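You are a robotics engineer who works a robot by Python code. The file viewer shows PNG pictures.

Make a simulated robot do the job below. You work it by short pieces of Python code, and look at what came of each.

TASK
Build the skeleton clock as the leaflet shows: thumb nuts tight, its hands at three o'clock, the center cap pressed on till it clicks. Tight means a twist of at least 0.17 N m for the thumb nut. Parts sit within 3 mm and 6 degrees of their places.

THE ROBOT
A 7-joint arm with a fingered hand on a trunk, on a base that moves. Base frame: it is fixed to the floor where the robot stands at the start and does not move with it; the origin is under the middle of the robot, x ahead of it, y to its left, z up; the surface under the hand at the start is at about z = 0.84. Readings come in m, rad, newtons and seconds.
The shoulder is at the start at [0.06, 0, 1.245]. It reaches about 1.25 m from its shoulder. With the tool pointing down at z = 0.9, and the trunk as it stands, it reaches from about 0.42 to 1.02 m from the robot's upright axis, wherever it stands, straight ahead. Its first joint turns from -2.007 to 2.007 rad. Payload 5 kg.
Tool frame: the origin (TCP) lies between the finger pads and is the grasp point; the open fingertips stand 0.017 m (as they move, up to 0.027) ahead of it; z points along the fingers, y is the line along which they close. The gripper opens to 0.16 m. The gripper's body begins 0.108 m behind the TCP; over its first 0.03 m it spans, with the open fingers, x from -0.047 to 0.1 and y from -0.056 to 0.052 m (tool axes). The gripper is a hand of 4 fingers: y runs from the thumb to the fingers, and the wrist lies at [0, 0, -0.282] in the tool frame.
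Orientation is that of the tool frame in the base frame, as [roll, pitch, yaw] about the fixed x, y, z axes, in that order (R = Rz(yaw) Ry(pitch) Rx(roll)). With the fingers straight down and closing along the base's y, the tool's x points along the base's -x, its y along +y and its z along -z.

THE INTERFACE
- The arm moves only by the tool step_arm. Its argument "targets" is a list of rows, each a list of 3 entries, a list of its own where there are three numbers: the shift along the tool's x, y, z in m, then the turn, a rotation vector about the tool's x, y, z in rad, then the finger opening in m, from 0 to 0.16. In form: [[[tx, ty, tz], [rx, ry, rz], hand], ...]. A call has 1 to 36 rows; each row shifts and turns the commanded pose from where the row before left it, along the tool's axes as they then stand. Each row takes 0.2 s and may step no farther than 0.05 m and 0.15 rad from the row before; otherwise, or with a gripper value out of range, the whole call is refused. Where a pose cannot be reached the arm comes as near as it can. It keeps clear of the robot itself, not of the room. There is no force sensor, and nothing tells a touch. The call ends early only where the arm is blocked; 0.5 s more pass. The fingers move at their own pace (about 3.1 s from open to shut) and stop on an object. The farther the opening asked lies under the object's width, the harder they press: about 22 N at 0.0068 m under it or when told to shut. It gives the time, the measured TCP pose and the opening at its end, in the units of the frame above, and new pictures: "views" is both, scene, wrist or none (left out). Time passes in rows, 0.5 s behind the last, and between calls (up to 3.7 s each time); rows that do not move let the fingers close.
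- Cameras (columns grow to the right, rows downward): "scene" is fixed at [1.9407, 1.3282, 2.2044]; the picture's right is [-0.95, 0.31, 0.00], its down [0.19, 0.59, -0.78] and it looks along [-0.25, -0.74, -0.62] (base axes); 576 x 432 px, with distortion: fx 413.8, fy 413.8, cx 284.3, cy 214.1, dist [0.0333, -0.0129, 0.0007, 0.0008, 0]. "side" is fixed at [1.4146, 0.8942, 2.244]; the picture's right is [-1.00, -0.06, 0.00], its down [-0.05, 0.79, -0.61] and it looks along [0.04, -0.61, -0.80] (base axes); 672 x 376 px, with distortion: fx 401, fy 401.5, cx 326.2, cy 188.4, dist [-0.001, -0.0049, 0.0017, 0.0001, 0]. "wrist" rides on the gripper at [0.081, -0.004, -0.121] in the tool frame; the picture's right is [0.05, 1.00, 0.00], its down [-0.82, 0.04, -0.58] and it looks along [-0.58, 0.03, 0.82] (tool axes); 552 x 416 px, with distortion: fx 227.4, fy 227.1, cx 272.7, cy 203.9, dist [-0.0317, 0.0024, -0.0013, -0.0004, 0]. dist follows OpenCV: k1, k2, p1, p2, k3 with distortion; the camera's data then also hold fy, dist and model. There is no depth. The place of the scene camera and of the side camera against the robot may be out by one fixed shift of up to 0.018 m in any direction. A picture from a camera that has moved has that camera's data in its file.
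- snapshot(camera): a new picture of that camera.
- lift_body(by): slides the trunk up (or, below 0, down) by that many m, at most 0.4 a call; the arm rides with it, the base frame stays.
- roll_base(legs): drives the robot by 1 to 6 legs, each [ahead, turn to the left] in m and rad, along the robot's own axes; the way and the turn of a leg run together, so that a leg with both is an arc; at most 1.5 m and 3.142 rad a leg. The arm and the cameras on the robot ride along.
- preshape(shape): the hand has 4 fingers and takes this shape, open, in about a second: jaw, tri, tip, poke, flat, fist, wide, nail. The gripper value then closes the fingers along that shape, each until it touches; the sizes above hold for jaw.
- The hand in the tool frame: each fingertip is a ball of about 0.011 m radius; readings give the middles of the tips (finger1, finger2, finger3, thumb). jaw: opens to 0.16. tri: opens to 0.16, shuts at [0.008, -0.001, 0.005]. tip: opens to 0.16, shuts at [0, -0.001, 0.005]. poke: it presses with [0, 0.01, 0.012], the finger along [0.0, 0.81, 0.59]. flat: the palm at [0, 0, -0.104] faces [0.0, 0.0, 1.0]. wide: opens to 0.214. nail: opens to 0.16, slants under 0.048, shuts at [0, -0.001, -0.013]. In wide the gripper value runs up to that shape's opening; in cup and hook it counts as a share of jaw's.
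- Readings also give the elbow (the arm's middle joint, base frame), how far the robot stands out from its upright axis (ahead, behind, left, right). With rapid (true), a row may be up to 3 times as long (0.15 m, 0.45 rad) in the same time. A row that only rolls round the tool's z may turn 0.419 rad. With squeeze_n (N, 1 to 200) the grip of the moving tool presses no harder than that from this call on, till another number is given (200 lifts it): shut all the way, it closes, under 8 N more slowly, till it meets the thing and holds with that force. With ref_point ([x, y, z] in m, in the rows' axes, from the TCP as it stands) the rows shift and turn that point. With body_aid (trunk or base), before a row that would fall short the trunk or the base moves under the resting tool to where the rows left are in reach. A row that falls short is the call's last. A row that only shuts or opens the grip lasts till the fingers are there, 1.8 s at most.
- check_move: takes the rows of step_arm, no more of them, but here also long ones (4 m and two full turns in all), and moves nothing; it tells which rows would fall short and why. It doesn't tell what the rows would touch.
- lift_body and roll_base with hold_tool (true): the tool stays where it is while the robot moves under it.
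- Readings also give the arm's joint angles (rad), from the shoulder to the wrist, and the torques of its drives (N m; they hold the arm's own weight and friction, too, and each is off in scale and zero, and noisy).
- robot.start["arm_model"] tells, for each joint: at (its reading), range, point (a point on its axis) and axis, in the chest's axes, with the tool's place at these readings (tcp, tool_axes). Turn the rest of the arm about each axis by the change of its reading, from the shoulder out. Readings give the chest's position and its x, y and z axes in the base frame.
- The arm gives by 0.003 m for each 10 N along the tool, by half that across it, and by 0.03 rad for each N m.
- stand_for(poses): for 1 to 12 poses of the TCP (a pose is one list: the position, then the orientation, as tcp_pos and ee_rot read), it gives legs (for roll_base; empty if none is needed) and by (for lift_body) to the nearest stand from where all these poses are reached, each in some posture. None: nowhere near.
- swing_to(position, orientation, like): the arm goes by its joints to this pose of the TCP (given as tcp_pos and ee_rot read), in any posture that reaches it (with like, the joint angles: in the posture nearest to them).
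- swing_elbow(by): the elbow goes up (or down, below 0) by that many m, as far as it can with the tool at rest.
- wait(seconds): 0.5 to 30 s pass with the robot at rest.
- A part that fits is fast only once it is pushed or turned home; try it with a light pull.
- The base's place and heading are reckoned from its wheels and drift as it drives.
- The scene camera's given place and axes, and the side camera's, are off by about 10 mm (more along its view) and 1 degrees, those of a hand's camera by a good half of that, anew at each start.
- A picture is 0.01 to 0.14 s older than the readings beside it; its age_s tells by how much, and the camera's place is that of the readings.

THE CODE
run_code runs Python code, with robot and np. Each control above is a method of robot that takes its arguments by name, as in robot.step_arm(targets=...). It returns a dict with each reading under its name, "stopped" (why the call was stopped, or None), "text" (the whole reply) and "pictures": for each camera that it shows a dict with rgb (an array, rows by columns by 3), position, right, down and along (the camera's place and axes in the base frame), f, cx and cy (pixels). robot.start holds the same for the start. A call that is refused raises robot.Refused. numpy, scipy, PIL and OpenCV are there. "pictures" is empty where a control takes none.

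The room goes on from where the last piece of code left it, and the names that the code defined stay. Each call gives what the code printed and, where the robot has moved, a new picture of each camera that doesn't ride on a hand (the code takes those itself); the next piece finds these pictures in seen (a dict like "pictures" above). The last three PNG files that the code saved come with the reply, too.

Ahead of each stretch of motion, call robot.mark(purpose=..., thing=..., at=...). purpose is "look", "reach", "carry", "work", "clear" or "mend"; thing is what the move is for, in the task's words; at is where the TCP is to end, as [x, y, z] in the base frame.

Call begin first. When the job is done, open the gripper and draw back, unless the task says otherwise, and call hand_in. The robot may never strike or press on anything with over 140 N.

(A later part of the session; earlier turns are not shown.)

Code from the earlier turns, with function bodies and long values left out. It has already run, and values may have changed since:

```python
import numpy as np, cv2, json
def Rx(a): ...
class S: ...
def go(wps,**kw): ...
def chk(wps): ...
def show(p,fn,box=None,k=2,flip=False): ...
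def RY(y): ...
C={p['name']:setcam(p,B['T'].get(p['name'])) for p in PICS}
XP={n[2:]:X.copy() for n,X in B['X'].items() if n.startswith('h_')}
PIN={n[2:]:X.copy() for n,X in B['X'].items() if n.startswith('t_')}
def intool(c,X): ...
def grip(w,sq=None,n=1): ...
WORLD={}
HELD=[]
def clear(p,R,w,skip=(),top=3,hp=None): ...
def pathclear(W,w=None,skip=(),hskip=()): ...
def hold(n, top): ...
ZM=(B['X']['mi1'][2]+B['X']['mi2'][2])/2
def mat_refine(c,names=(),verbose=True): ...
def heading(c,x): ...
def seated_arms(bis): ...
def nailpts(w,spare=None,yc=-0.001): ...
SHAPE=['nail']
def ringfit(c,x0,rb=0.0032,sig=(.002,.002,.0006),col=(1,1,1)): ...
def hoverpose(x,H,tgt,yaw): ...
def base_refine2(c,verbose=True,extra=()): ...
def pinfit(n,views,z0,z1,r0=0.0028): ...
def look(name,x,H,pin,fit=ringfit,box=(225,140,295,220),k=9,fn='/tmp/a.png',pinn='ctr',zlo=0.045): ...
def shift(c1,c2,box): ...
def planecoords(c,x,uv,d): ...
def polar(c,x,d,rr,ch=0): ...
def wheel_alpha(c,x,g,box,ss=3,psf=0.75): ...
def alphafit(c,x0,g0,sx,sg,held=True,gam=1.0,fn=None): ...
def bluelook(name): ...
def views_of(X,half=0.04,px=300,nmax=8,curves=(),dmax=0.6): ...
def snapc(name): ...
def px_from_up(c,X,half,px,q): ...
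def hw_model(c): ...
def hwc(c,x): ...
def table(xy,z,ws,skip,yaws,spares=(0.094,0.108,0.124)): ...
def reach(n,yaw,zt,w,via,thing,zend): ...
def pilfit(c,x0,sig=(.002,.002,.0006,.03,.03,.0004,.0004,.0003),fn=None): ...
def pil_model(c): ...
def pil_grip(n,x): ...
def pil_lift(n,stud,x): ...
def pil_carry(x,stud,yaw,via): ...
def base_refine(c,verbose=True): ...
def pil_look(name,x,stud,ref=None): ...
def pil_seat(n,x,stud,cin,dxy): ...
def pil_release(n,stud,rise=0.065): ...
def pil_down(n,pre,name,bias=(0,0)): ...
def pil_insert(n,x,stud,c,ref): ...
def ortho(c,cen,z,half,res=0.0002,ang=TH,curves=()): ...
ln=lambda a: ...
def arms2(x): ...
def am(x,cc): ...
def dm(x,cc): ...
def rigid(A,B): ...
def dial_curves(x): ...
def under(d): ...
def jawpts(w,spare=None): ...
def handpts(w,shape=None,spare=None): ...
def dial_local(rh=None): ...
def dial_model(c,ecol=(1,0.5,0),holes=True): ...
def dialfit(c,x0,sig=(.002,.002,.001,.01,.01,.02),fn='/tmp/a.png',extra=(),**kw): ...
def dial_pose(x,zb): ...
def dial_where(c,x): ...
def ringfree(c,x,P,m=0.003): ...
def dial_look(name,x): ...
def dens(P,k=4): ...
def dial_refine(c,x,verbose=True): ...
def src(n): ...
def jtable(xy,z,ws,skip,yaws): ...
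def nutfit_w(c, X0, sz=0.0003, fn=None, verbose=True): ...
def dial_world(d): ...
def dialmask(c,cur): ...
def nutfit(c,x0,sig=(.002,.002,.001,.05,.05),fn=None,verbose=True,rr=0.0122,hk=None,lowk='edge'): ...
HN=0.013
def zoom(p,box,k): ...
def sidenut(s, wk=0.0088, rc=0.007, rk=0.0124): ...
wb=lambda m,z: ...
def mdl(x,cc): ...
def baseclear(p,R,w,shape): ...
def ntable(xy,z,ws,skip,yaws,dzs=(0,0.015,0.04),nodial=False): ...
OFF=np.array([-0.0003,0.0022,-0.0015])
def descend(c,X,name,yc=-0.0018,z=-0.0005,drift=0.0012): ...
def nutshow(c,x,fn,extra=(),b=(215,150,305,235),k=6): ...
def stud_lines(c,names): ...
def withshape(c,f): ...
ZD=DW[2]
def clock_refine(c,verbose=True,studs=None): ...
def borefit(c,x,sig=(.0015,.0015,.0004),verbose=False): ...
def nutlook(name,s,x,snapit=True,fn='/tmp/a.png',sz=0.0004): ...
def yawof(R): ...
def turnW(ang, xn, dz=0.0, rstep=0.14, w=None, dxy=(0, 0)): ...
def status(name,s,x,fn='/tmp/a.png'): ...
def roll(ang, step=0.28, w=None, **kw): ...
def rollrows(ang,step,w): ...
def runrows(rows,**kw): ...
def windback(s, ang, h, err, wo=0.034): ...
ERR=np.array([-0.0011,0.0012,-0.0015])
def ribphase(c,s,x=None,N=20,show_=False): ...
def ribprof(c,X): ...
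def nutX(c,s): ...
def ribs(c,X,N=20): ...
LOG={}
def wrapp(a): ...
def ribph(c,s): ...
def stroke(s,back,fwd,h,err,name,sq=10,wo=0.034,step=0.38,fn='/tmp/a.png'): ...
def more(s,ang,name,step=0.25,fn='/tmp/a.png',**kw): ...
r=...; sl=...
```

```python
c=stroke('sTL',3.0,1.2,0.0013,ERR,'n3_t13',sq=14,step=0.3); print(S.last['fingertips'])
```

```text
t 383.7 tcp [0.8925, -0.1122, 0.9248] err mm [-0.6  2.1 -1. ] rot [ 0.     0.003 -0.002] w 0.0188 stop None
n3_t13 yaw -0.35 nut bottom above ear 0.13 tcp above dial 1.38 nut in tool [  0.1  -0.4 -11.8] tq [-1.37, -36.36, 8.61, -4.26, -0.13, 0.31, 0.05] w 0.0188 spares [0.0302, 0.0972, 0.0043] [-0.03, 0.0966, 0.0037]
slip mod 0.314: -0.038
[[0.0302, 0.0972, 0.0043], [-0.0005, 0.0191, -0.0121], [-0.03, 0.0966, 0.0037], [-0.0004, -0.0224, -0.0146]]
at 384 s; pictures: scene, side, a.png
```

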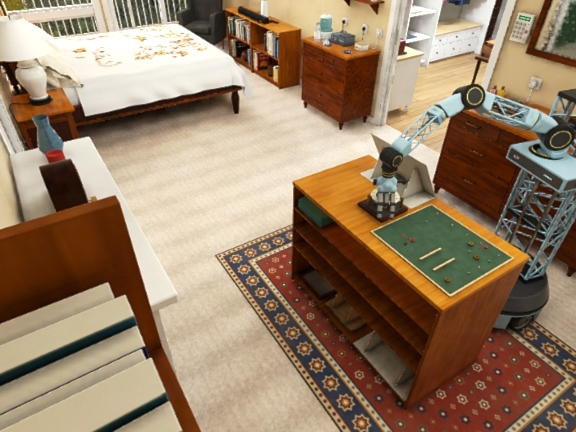

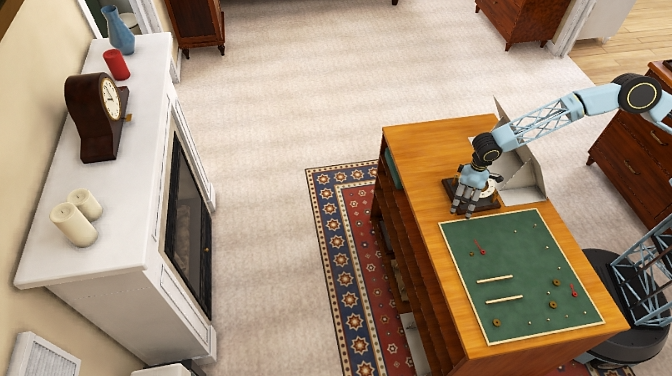

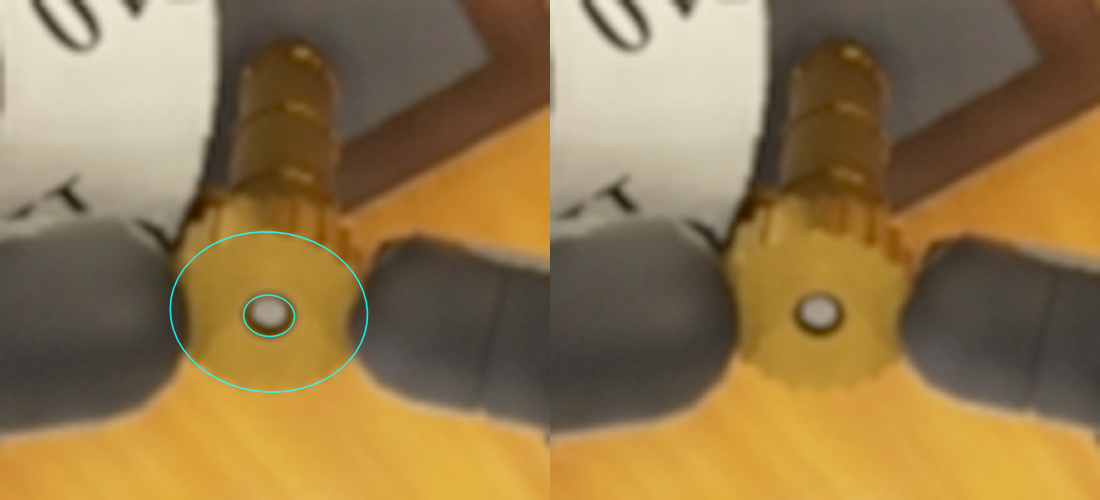

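```python
for i in range(3):
    r,sl=more('sTL',0.6,f'n3_t14{i}',step=0.3,fn=f'/tmp/{"abc"[i]}.png')
    if r['joint torques'][6]>0.2 or abs(sl)>0.05: break
```

```text
t 384.6 tcp [0.8932, -0.1133, 0.9244] err mm [ 0.1  1.  -1.4] rot [0.002 0.003 0.   ] w 0.0187 stop None
n3_t140 yaw -0.95 nut bottom above ear 0.34 tcp above dial 1.58 nut in tool [ -0.   -0.5 -11.8] tq [-4.18, -36.57, 8.08, -5.13, 0.26, 0.0, -0.08] w 0.0187 spares [0.0301, 0.0959, 0.0042] [-0.03, 0.0936, 0.0041]
slip mod 0.314: 0.007 tips [-0.0005, 0.0191, -0.0121] [-0.0004, -0.0224, -0.0146]
t 385.3 tcp [0.8928, -0.1135, 0.9241] err mm [-0.3  0.8 -1.7] rot [0.004 0.002 0.002] w 0.0188 stop None
n3_t141 yaw -1.55 nut bottom above ear 0.41 tcp above dial 1.25 nut in tool [ -0.1  -0.4 -12.2] tq [-4.91, -36.05, 6.67, -5.11, 0.6, -0.16, 0.13] w 0.0188 spares [0.0301, 0.0959, 0.0042] [-0.03, 0.0936, 0.0041]
slip mod 0.314: 0.008 tips [-0.0005, 0.0191, -0.0121] [-0.0004, -0.0224, -0.0146]
t 386.2 tcp [0.8911, -0.1142, 0.9233] err mm [-2.   0.1 -2.5] rot [0.005 0.002 0.001] w 0.0187 stop None
n3_t142 yaw -2.15 nut bottom above ear -0.04 tcp above dial 1.19 nut in tool [  0.1  -0.3 -11.8] tq [-6.5, -36.77, 5.75, -5.88, 0.63, -0.39, 0.1] w 0.0187 spares [0.0301, 0.0959, 0.0042] [-0.03, 0.0936, 0.0041]
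slip mod 0.314: 0.098 tips [-0.0005, 0.0191, -0.0121] [-0.0004, -0.0224, -0.0146]
at 386 s; pictures: scene, side, a.png, b.png, c.png
```

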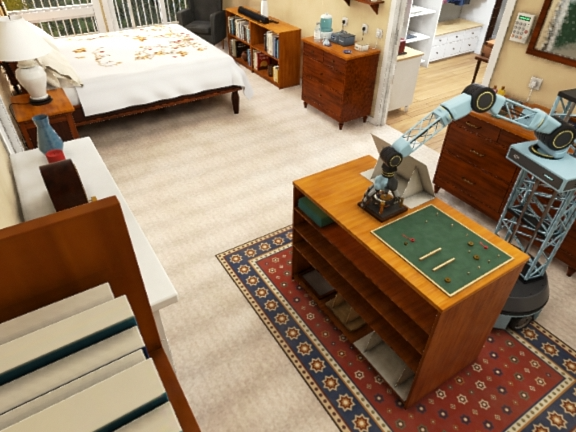

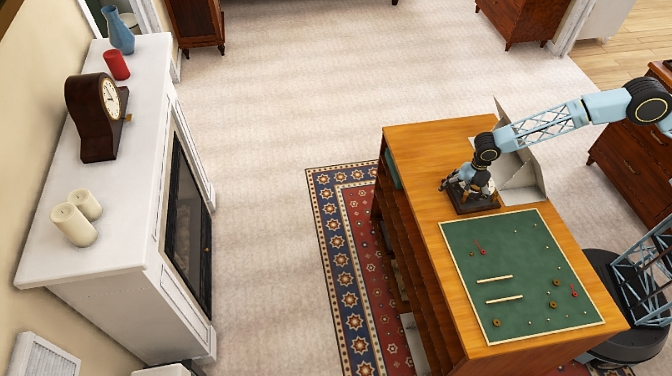

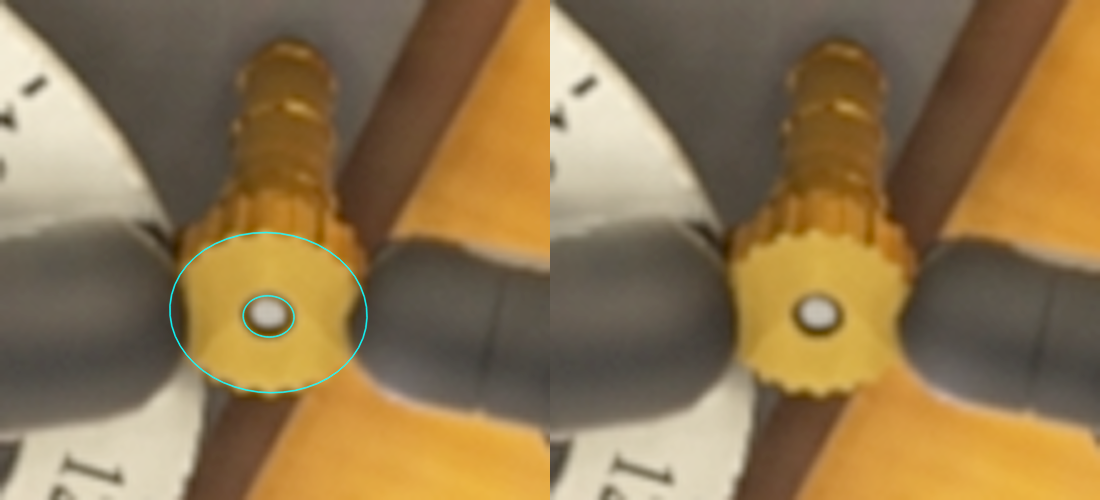

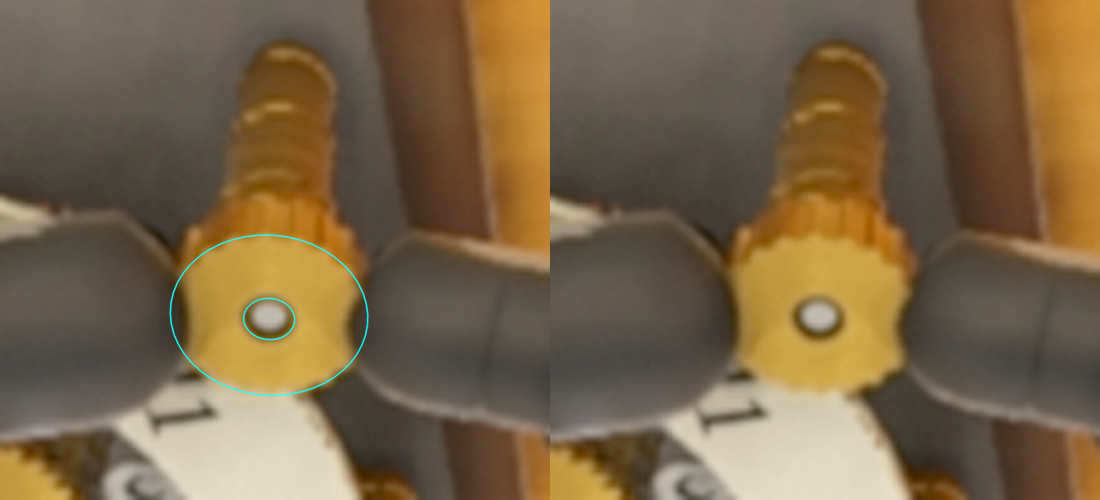

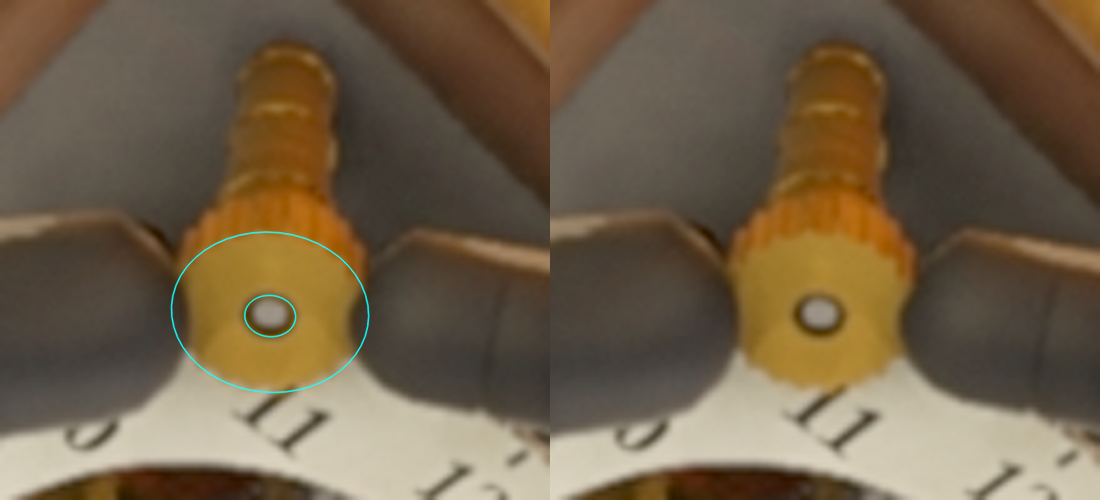

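```python
rs=[robot.snapshot(camera='wrist') for i in range(4)]
print(rs[0].keys()); print(rs[0]['text'][:1200])
print([r.get('joint torques') for r in rs],[r.get('time_s') for r in rs])
```

```text
dict_keys(['stopped', 'text', 'taken', 'pictures'])
taken
[None, None, None, None] [None, None, None, None]
at 386 s; pictures: none, as the robot has not moved
```

```python
r=robot.check_move(targets=[[[0,0,0],[0,0,0],0.0]]); print(r.keys())
tq=[]
for i in range(5):
    r=robot.wait(seconds=0.5); tq.append(r['joint torques']); print(r['time_s'],r['joint torques'],r['joint angles'],r['width'],r['ee_rot'])
S.last=r
tq=np.array(tq); print(tq.mean(0),tq.std(0))
c=clock_refine(snapc('n3_wait'),verbose=False); print(wrapp(ribph(c,'sTL')-LOG['sTL']))
```

```text
dict_keys(['stopped', 'text', 'every row is in reach', 'fingertips at the last pose, as now bent (base frame)', 'pictures'])
386.7 [-5.4, -36.32, 6.91, -6.23, 0.79, -0.28, 0.11] [0.236, 1.077, 0.19, 1.162, -0.204, 0.929, 0.555] 0.0187 [-3.139, -0.003, 0.996]
387.2 [-5.92, -36.26, 6.04, -5.66, 0.79, -0.31, 0.19] [0.236, 1.077, 0.19, 1.162, -0.204, 0.929, 0.553] 0.0187 [-3.139, -0.003, 0.996]
387.7 [-6.32, -36.58, 6.37, -6.56, 0.73, -0.35, 0.15] [0.236, 1.077, 0.19, 1.162, -0.204, 0.929, 0.553] 0.0187 [-3.139, -0.003, 0.996]
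388.2 [-6.44, -36.32, 6.38, -5.6, 0.84, -0.29, 0.26] [0.236, 1.077, 0.19, 1.162, -0.204, 0.929, 0.553] 0.0187 [-3.139, -0.003, 0.996]
388.8 [-6.36, -36.47, 6.92, -6.23, 0.73, -0.18, 0.26] [0.236, 1.077, 0.19, 1.162, -0.204, 0.929, 0.553] 0.0187 [-3.139, -0.003, 0.996]
[ -6.088 -36.39    6.524  -6.056   0.776  -0.282   0.194] [0.3881 0.1176 0.3419 0.3686 0.0418 0.0564 0.0595]
-0.004846675980130888
at 389 s; pictures: scene, side
```

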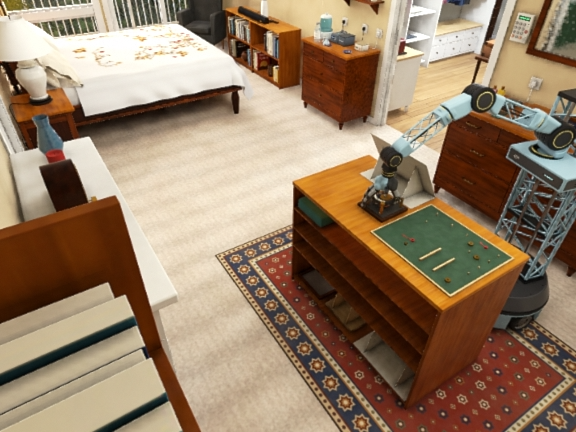

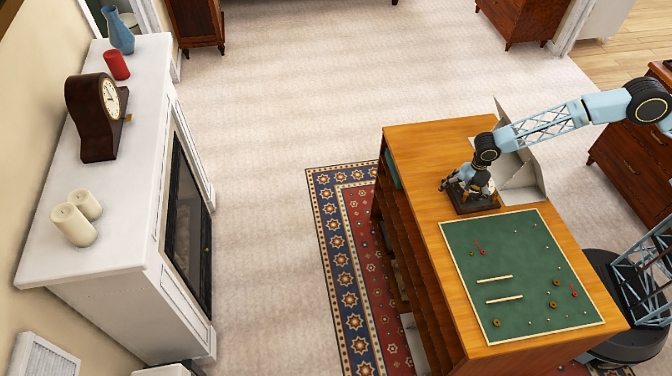

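```python
TQ0=0.027
def torque(n=5):
    v=[S.last['joint torques'][6]]
    for i in range(n): r=robot.wait(seconds=0.5); S.last=r; v.append(r['joint torques'][6])
    print('twist',round(np.mean(v)-TQ0,3),'+-',round(0.065/np.sqrt(len(v)),3),v,'w',S.last['width']); return np.mean(v)-TQ0
print(min(clear(np.r_[PIN['sTL'][:2],ZD+0.001],RY(-2.28),0,skip=['pin_sTL','pil_sTL'],top=3,hp=(lambda H,L:(H[[i for i,l in enumerate(L) if l[:2] in('f1','f3')]],[l for l in L if l[:2] in('f1','f3')]))(*handpts(0.02,spare=sp)))[0] for sp in (0.085,0.093)))
r=runrows([[[0,0,0],[0,0,0],0.0]]+rollrows(0.13,0.07,0.0),squeeze_n=22)
c,xt=status('n3_t15','sTL',np.r_[0,0,-0.012]); ph=ribph(c,'sTL'); print('slip',wrapp(ph-LOG['sTL']),r['fingertips']); LOG['sTL']=ph
torque(4)
```

```text
(6.0, 'dial', 'f30')
t 389.7 tcp [0.8909, -0.1138, 0.9232] err mm [-2.2  0.5 -2.6] rot [0.006 0.002 0.005] w 0.0183 stop None
n3_t15 yaw -2.27 nut bottom above ear 0.0 tcp above dial 1.26 nut in tool [ -0.3  -0.  -11.7] tq [-5.47, -35.83, 5.77, -5.16, 0.76, -0.58, 0.12] w 0.0183 spares [0.0301, 0.0959, 0.0042] [-0.0292, 0.0953, 0.0042]
slip -0.010056678691947485 [[0.0301, 0.0959, 0.0042], [-0.0005, 0.0191, -0.0121], [-0.0292, 0.0953, 0.0042], [-0.0002, -0.0225, -0.0142]]
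twist 0.147 +- 0.029 [0.12, 0.24, 0.19, 0.09, 0.23] w 0.0183
at 392 s; pictures: scene, side, a.png
```

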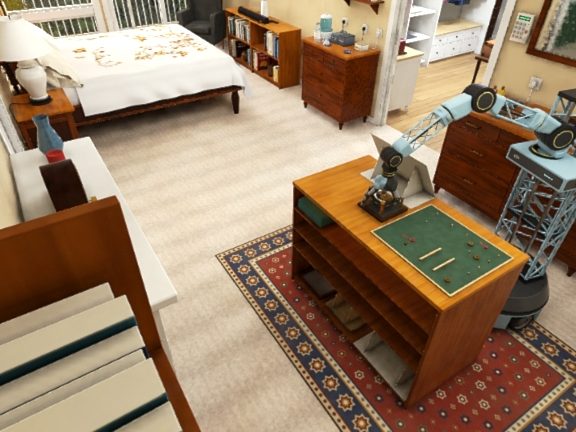

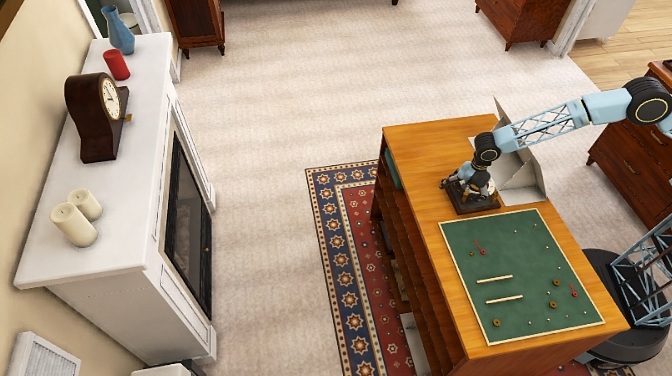

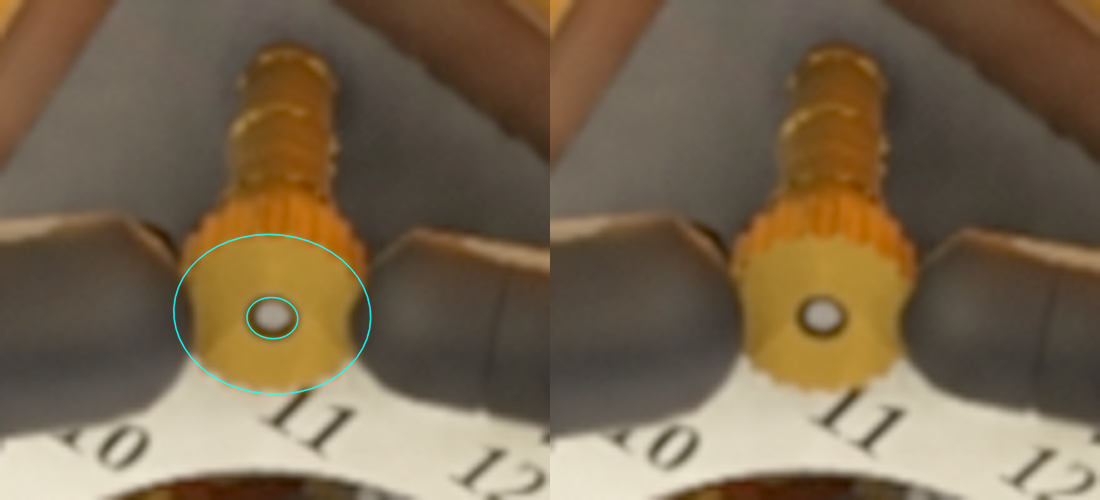

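```python
c=stroke('sTL',1.4,0.4,0.0013,ERR,'n3_t16',sq=22,step=0.14); print(S.last['fingertips']); torque(4)
```

```text
t 396.2 tcp [0.8918, -0.1113, 0.9246] err mm [-1.3  3.  -1.2] rot [0.003 0.005 0.005] w 0.0183 stop None
n3_t16 yaw -1.27 nut bottom above ear 0.32 tcp above dial 2.38 nut in tool [ -1.8  -0.1 -10.9] tq [-1.04, -35.27, 4.93, -5.04, -0.35, 0.41, 0.17] w 0.0183 spares [0.0299, 0.0969, 0.0029] [-0.0303, 0.0974, 0.0033]
slip mod 0.314: -0.105
[[0.0299, 0.0969, 0.0029], [-0.0005, 0.0191, -0.0121], [-0.0303, 0.0974, 0.0033], [-0.0002, -0.0225, -0.0142]]
twist 0.183 +- 0.029 [0.17, 0.19, 0.19, 0.26, 0.24] w 0.0183
at 398 s; pictures: scene, side, a.png
```

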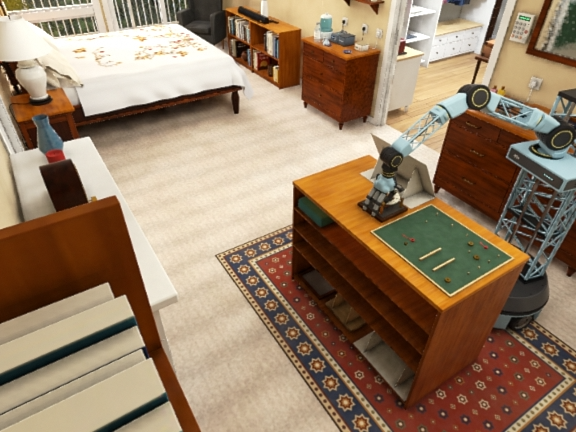

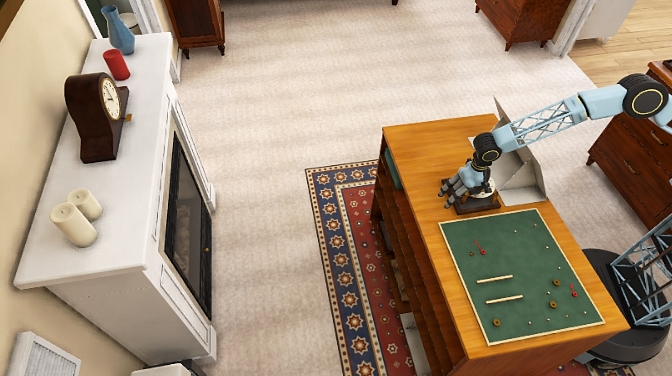

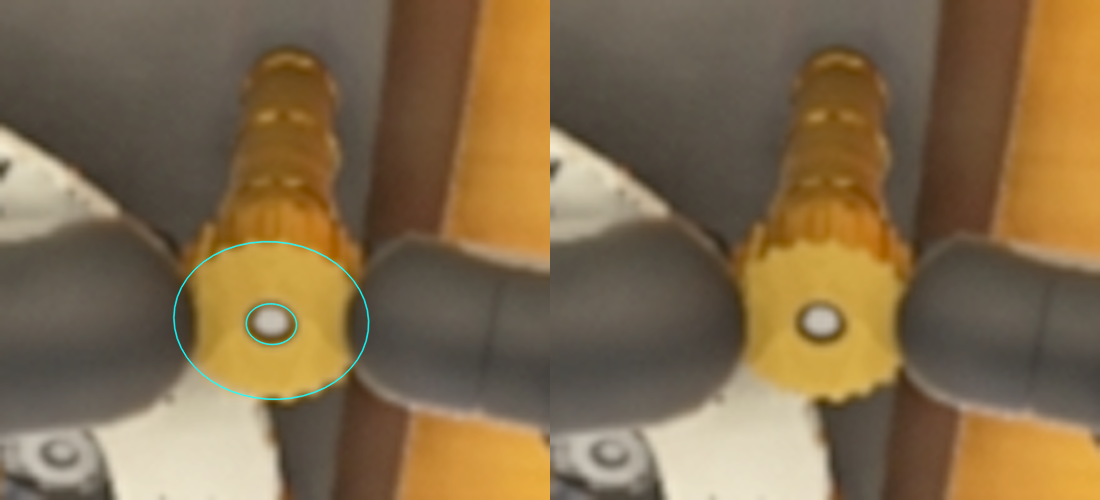

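```python
def sparehp(w,sp):
    H,L=handpts(w,spare=sp); k=[i for i,l in enumerate(L) if l[:2] in('f1','f3')]; return H[k],[L[i] for i in k]
for yw in (1.05,1.0,0.95): print(yw,min(clear(np.r_[PIN['sTL'][:2],ZD-0.003],RY(yw),0,skip=['pin_sTL','pil_sTL'],top=1,hp=sparehp(0.02,sp))[0] for sp in (0.092,0.1,0.11,0.124)))
y0=yawof(S.R); back=1.0-y0
rows=[[[0,0,0],[0,0,0],0.032]]+rollrows(-back,0.41,0.032)+[[[0,0,0],[0,0,0],0.032],[[0,0,0.0045],[0,0,0],0.032]]
r=runrows(rows)
c,xt=status('n3_b2','sTL',np.r_[0,0,-0.016]); ph=ribph(c,'sTL'); print('moved',wrapp(ph-(LOG['sTL']-back))); LOG['sTL']=ph
```

```text
1.05 (4.6, 'dial', 'f10')
1.0 (8.3, 'dial', 'f10')
0.95 (11.9, 'dial', 'f10')
t 401.6 tcp [0.8932, -0.1111, 0.9212] err mm [ 0.1  3.2 -0.1] rot [-0.002  0.002 -0.002] w 0.0329 stop None
n3_b2 yaw 1.0 nut bottom above ear 1.01 tcp above dial -1.98 nut in tool [  1.3   0.7 -16. ] tq [-2.05, -35.63, 12.29, -2.88, -0.12, 0.01, 0.11] w 0.0329 spares [0.0299, 0.1244, -0.0155] [-0.0298, 0.1253, -0.0149]
moved 0.02355567100813971
at 402 s; pictures: scene, side, a.png
```

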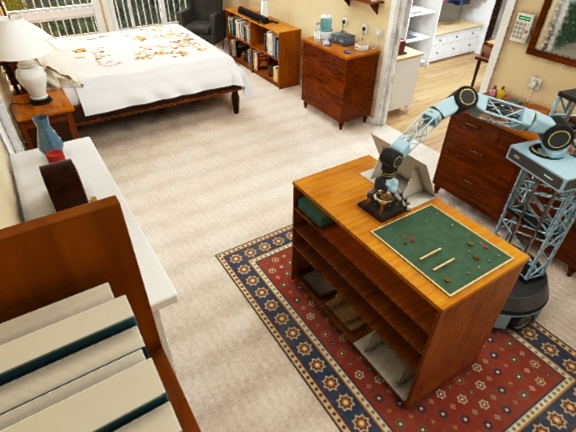

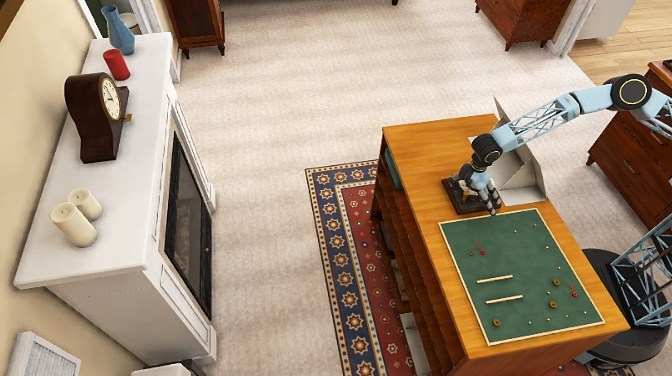

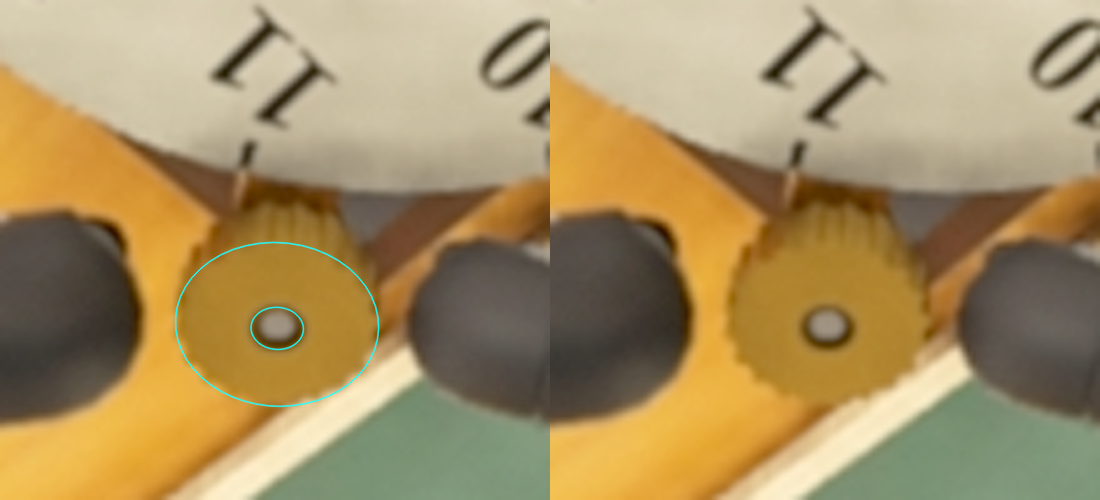

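```python
r=runrows([[[0.001,0.0008,0.0012],[0,0,0],0.028],[[0,0,0],[0,0,0],0.0]]+rollrows(0.27,0.09,0.0),squeeze_n=30)
c,xt=status('n3_t17','sTL',np.r_[0,0,-0.016]); ph=ribph(c,'sTL'); print('slip',wrapp(ph-LOG['sTL']),r['fingertips']); LOG['sTL']=ph
torque(4)
```

```text
t 403.4 tcp [0.8933, -0.1118, 0.919] err mm [ 1.5  2.9 -1.1] rot [-0.003 -0.     0.007] w 0.0187 stop None
n3_t17 yaw 0.74 nut bottom above ear 0.82 tcp above dial -3.57 nut in tool [  0.1  -0.4 -17.4] tq [-1.88, -36.08, 12.49, -4.06, 0.02, 0.12, 0.29] w 0.0187 spares [0.0304, 0.105, 0.0008] [-0.0295, 0.1035, -0.0006]
slip -0.12243394128360692 [[0.0304, 0.105, 0.0008], [0.0002, 0.019, -0.0126], [-0.0295, 0.1035, -0.0006], [0.0004, -0.0219, -0.0141]]
twist 0.259 +- 0.029 [0.29, 0.26, 0.24, 0.35, 0.29] w 0.0187
at 405 s; pictures: scene, side, a.png
```

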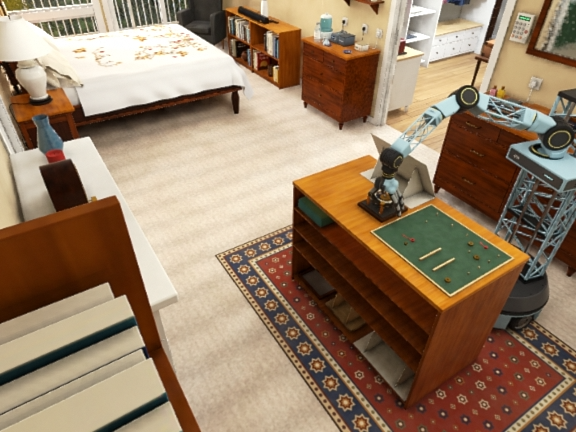

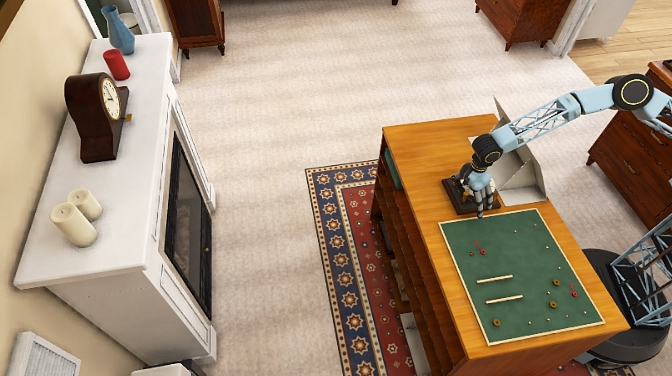

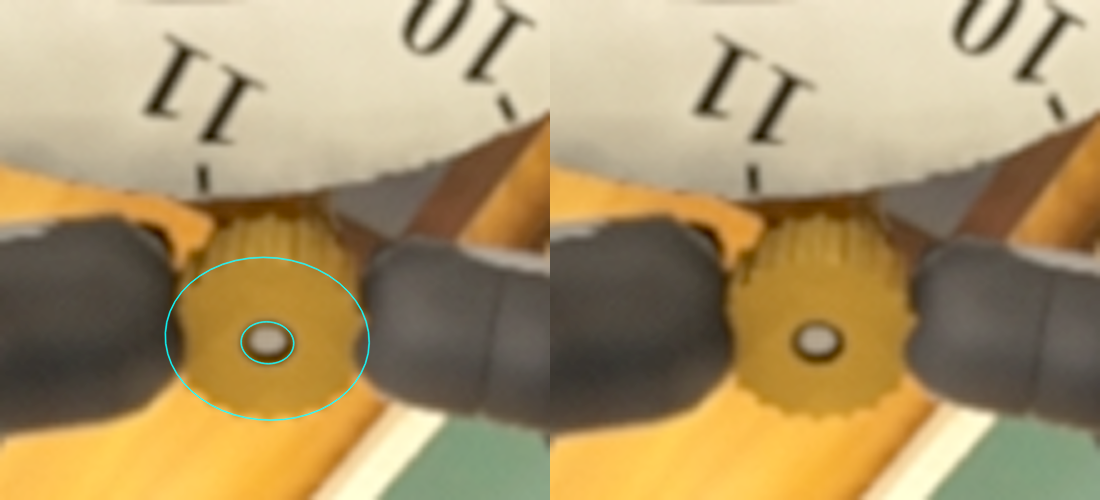

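```python
def slerpR(R0,y0,y1,t,roll=-0.02): return RY(y0+(y1-y0)*t)@Rx(roll*t)
def leave(s,wo=0.034,up=0.03):
    robot.mark(purpose='clear',thing='thumb nut',at=[float(PIN[s][0]),float(PIN[s][1]),float(ZD+up)])
    WORLD['snut_'+s]=[(PIN[s][0],PIN[s][1],0.0125,ZD,ZD+0.0135)]; HELD[:]=[]
    return [dict(w=wo),dict(p=S.p+[0,0,0.008]),dict(p=S.p+[0,0,up],step=0.025)]
def pathto(p0,y0,pts,y1,ts,w=None):
    W=[]
    for p,t in zip(pts,ts):
        d=dict(p=np.array(p,float),R=RY(y0+(y1-y0)*t)@Rx(-0.02*t))
        if w is not None: d['w']=w
        W.append(d)
    return W
W1=leave('sTL'); y0=yawof(S.R); y1=-1.7; R=RY(y1)@Rx(-0.02); tg=np.r_[XP['nut4'][:2],ZM+0.017]+R@[0,0.0015,0]-OFF
W2=pathto(None,y0,[[0.888,-0.07,0.965],[0.872,0.12,0.955],[0.852,0.32,0.91],tg+[0.001,-0.018,0.016]],y1,[0.08,0.5,0.92,1.0],w=0.036)+[dict(p=tg+[0,0,0.006]),dict(p=tg)]
m=pathclear(W1[1:]+W2,w=0.034,skip=['dial','snut_sTL','pin_sTL','pil_sTL']); r=chk(W1+W2); assert m>6 and 'every row' in r['text']
go(W1); c=snapc('n3_up')
robot.mark(purpose='reach',thing='thumb nut',at=[float(XP['nut4'][0]),float(XP['nut4'][1]),float(ZM)])
assert pathclear(W2,w=0.034)>6
r=go(W2)
c=mat_refine(snapc('n4_pre')); x=nutfit_w(c,XP['nut4'],fn='/tmp/b.png'); print('in tool',np.round(intool(c,x[:3])*1e3,2),'height above mat',c['T'][0][2]-ZM)
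show(C['n3_up'],'/tmp/a.png',k=2)
```

```text
[ 0.892 -0.115  0.928] (38.1, 'anchor', 'th0') 
[ 0.892 -0.115  0.95 ] (46.0, 'pin_sTR', 'th0') 
[ 0.888 -0.07   0.965] (60.6, 'pin_sTR', 'th0') 
[0.872 0.12  0.955] (82.3, 'sticks', 'f10') 
[0.852 0.32  0.91 ] (48.8, 'sticks', 'tnail') 
[0.848 0.369 0.884] (25.6, 'nut4', 'tnail') 
[0.847 0.387 0.874] (14.5, 'nut4', 'tnail') 
[0.847 0.387 0.868] (10.0, 'nut4', 'tnail') 
every row is in reach
fingertips at the last pose, as now bent (base frame): [[0.944, 0.407, 0.864], [0.865, 0.387, 0.88], [0.939, 0.347, 0.864], [0.824, 0.392, 0.881]]
t 407.6 tcp [0.8923, -0.1123, 0.9469] err mm [ 0.5  2.4 -3.2] rot [-0.002  0.001  0.002] w 0.033 stop None
[ 0.888 -0.07   0.965] (17.9, 'snut_sTL', 'tnail') 
[0.872 0.12  0.955] (32.3, 'snut_sTL', 'th0') 
[0.852 0.32  0.91 ] (48.8, 'sticks', 'tnail') 
[0.848 0.369 0.884] (25.6, 'nut4', 'tnail') 
[0.847 0.387 0.874] (14.5, 'nut4', 'tnail') 
[0.847 0.387 0.868] (10.0, 'nut4', 'tnail') 
t 412.5 tcp [0.8454, 0.3889, 0.8683] err mm [-1.8  1.8  0.6] rot [0.    0.002 0.002] w 0.0352 stop None
refine [-0.68 -0.99 -0.01] [-0.1  0.1  0.3] pts {} lines [22, 9, 0, 0] med 0.14
fit [0.8452 0.3897 0.8623 0.0121] sd [0.0001 0.0002 0.0003 0.0001] n [81, 25] med px 0.24
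in tool [ 0.54 -0.35  5.89] height above mat 0.01905051773780231
at 413 s; pictures: scene, side, b.png, a.png
```

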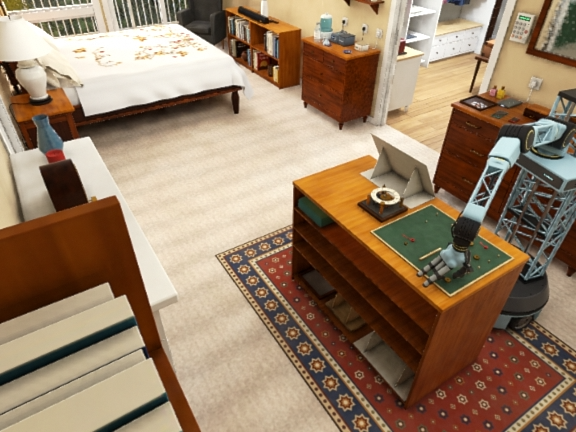

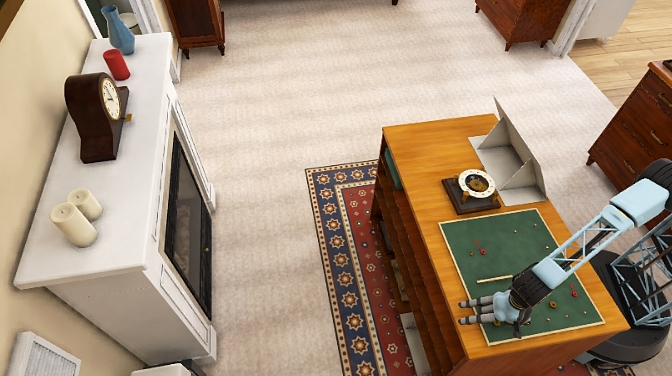

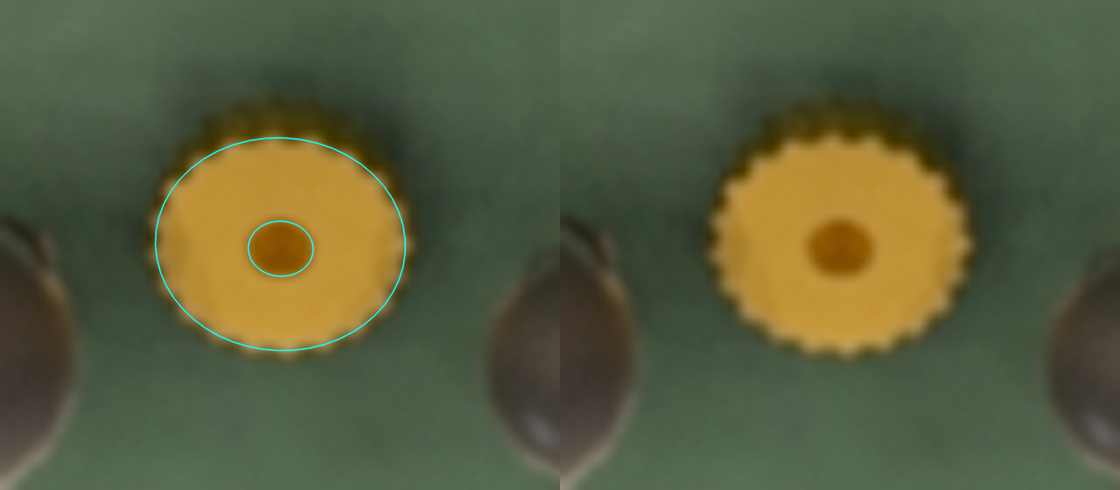

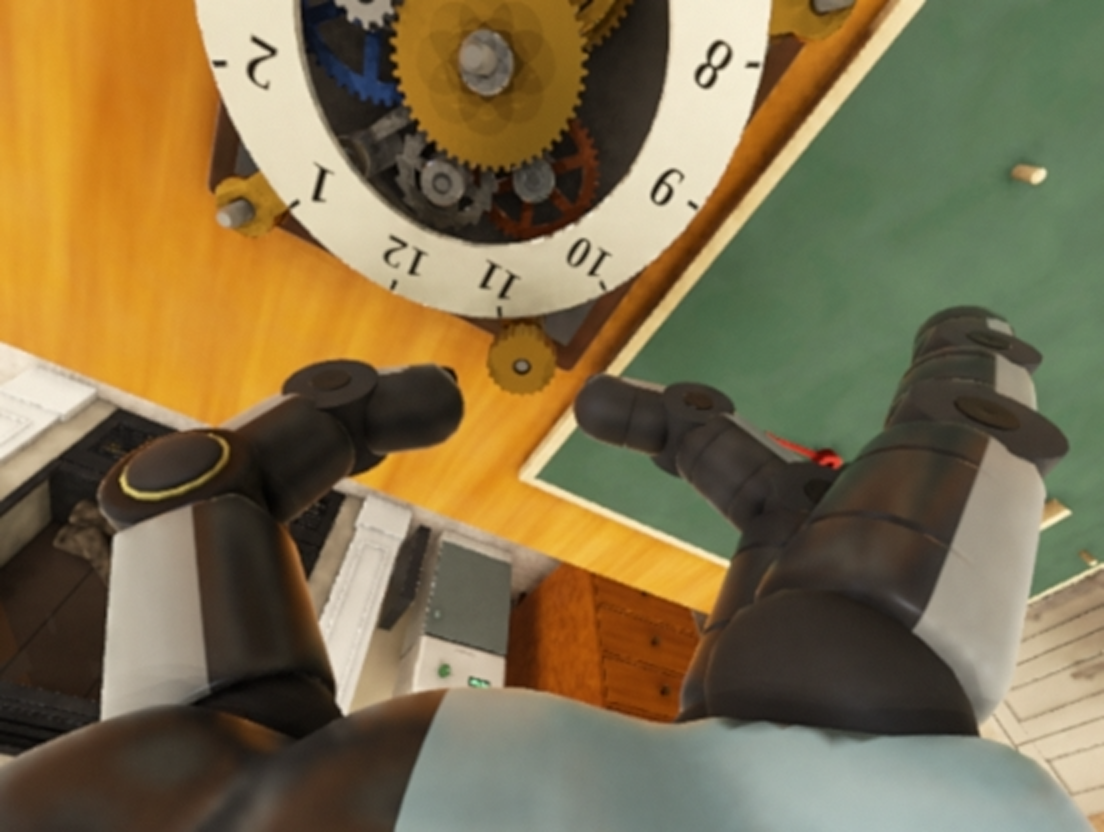

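```python
c=descend(c,x[:3],'n4_down',drift=0.0); x=nutfit_w(c,x[:3],fn='/tmp/b.png'); print('in tool',np.round(intool(c,x[:3])*1e3,2),'height above mat',c['T'][0][2]-ZM)
```

```text
t 413.5 tcp [0.8475, 0.3894, 0.8488] err mm [-1.3  1.9  0.6] rot [0.002 0.002 0.002] w 0.0354 stop None
[[0.0304, 0.1247, -0.016], [-0.0001, 0.0287, -0.0123], [-0.0299, 0.123, -0.0126], [-0.0001, -0.0302, -0.0135]]
refine [-0.7  -0.59 -0.04] [-0.  -0.1 -0.2] pts {} lines [19, 8, 0, 0] med 0.12
fit [0.8451 0.3897 0.8624 0.0122] sd [0.0001 0.0002 0.0003 0.0001] n [81, 25] med px 0.28
in tool [ -0.21  -1.91 -13.55] height above mat -0.00027300746387692865
at 413 s; pictures: scene, side, b.png
```

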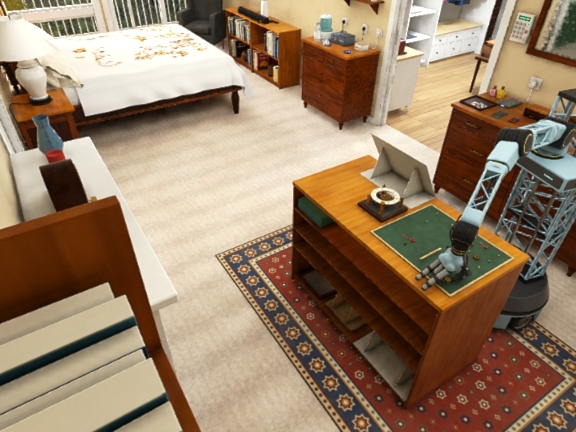

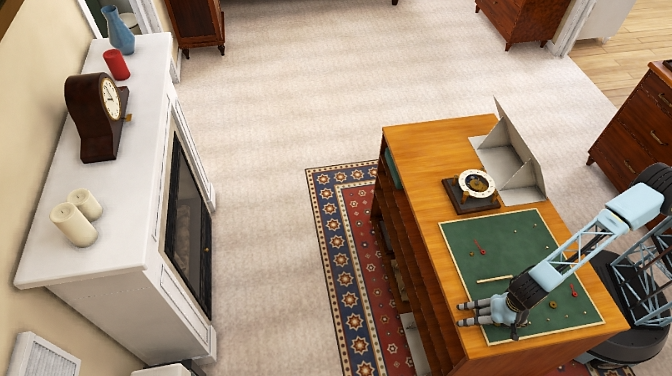

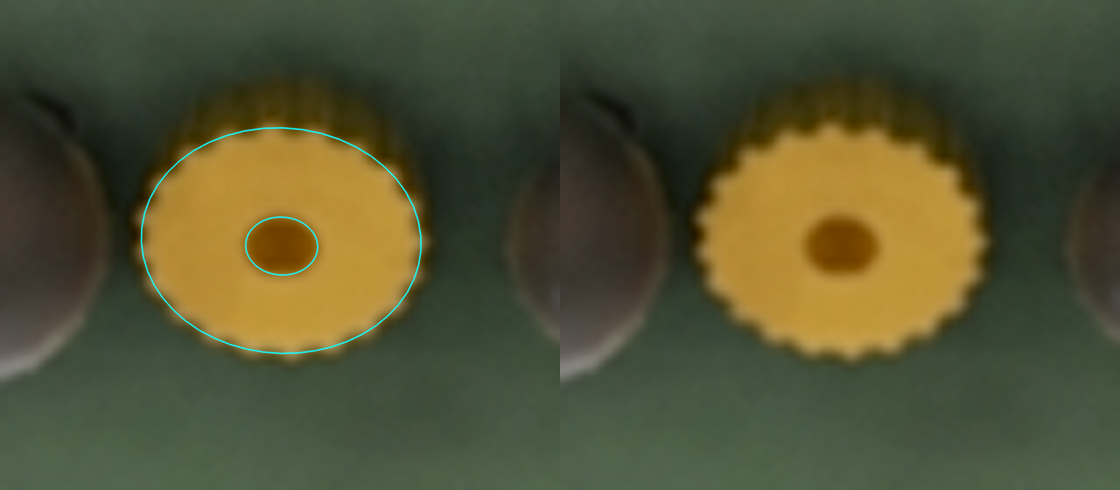

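```python
def picknut(nm,s):
    r=grip(0.0,5,n=2)
    c=snapc(nm+'_grip'); xg=nutfit(c,[0,-0.0003,-0.013,0,0],sig=(.002,.002,.001,.05,.05))
    robot.mark(purpose='carry',thing='thumb nut',at=[float(PIN[s][0]),float(PIN[s][1]),float(ZD+0.005)])
    r=go([dict(p=S.p+[0,0,0.024],step=0.008)]); print(r['fingertips'])
    c=snapc(nm+'_lift'); xn=nutfit(c,xg,sig=(.002,.002,.001,.05,.05)); nutshow(c,xn,'/tmp/a.png'); return xn
xn=picknut('n4','sBR')
```

```text
t 414.4 tcp [0.8471, 0.3895, 0.849] err mm [-1.7  2.   0.8] rot [0.003 0.004 0.002] w 0.0214 stop None
tips [0.0, 0.0196, -0.0111] [-0.0003, -0.0248, -0.0147]
fit [ 0.0003 -0.0011 -0.0144  0.0213 -0.0284] sd [0.0004 0.0001 0.0005 0.0099 0.0141] n [23, 24, 25, 18] med px 0.14
t 415.6 tcp [0.8483, 0.3891, 0.8701] err mm [-0.5  1.6 -2.1] rot [0.002 0.002 0.002] w 0.0199 stop None
[[0.0301, 0.1011, 0.0003], [-0.0003, 0.0172, -0.0116], [-0.0291, 0.111, -0.0035], [-0.0008, -0.0245, -0.0147]]
fit [-0.0003 -0.0018 -0.014   0.0184 -0.0139] sd [0.0004 0.0001 0.0005 0.0097 0.0149] n [23, 24, 25, 18] med px 0.14
at 416 s; pictures: scene, side, a.png
```

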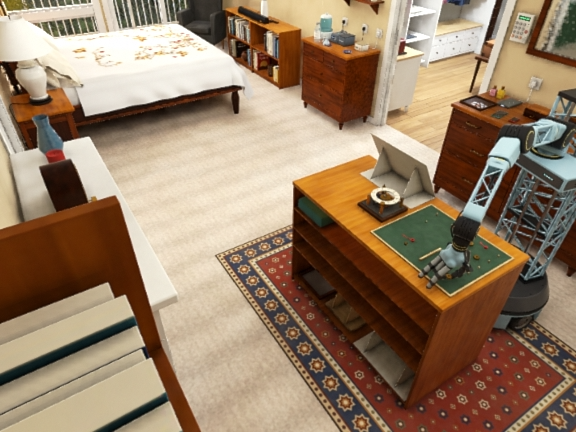

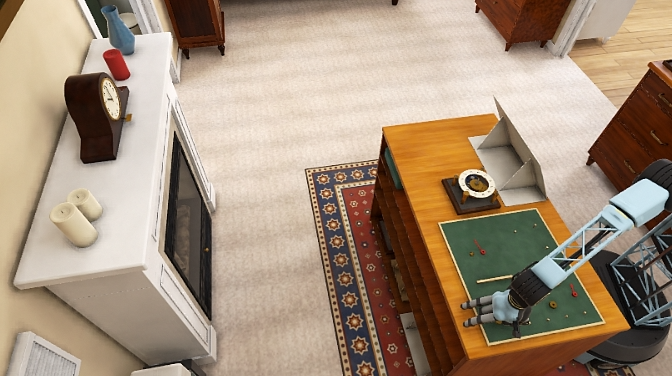

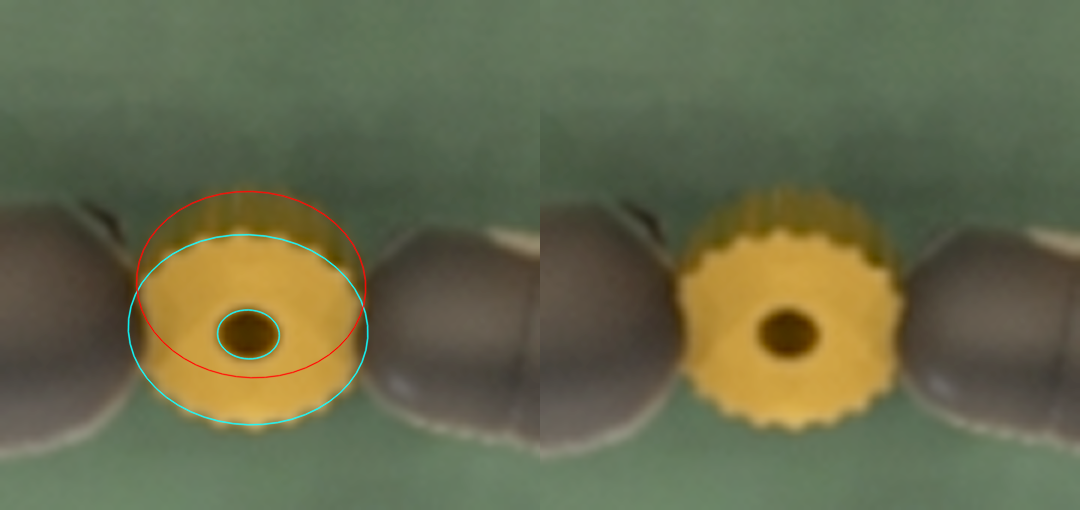

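```python
WORLD.pop('nut4',None); hold('nut',xn[:3]); xn[3]*=0.5; xn[4]=-0.018
H_=hoverpose(xn,HN,PIN['sBR']+[0,0,0.012],-1.9)
W=[dict(p=[0.846,0.36,0.905]),dict(p=[0.835,0.2,0.96]),dict(p=[0.818,-0.04,0.99],R=H_['R']),dict(p=[0.801,-0.215,0.988]),dict(p=H_['p']+[0,0.012,0.022],step=0.035),dict(p=H_['p']+[0,0.001,0.007],step=0.02),dict(p=H_['p'])]
m=pathclear(W,w=0.02); r=chk(W)
assert m>8 and 'every row' in r['text']
r=go(W); print(r["joints allow a turn about the tool's z of"])
c,xn=nutlook('n4_h','sBR',xn); show(c,'/tmp/b.png',k=2)
```

```text
[0.846 0.36  0.905] (50.4, 'sticks', 'f20') (51.4, 'sticks', 'held')
[0.835 0.2   0.96 ] (53.2, 'sticks', 'f20') (52.5, 'sticks', 'held')
[ 0.818 -0.04   0.99 ] (44.9, 'snut_sTL', 'f30') (86.8, 'dial', 'held')
[ 0.801 -0.215  0.988] (36.1, 'pin_ctr', 'f20') (39.6, 'pin_ctr', 'held')
[ 0.8   -0.249  0.969] (36.5, 'pin_sBR', 'fnail') (34.4, 'pin_sBR', 'held')
[ 0.8   -0.26   0.954] (20.7, 'pin_sBR', 'tnail') (20.5, 'pin_sBR', 'held')
[ 0.8   -0.261  0.947] (14.6, 'pin_sBR', 'tnail') (13.8, 'pin_sBR', 'held')
every row is in reach
fingertips at the last pose, as now bent (base frame): [[0.906, -0.263, 0.945], [0.817, -0.265, 0.957], [0.896, -0.323, 0.951], [0.777, -0.251, 0.959]]
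t 420.1 tcp [0.8018, -0.259, 0.9454] err mm [ 1.4  2.4 -1.1] rot [-0.001  0.003  0.005] w 0.0198 stop None
[3.665, -3.665]
refine [-0.35  0.03  0.12] [ 0.4  0.1 -0.2] pts {} lines [45, 0, 0, 0, 3, 0, 0, 0, 0, 0, 8, 8] med 0.3
nut in tool [ -0.14  -1.63 -14.07]
bottom-pin mm [ 2.02  1.35 12.83] top-pin [2.06 1.36] tilt [-0.003 -0.001] bottom above plate 81.7
bottom above ear 24.05
at 420 s; pictures: scene, side, a.png, b.png
```

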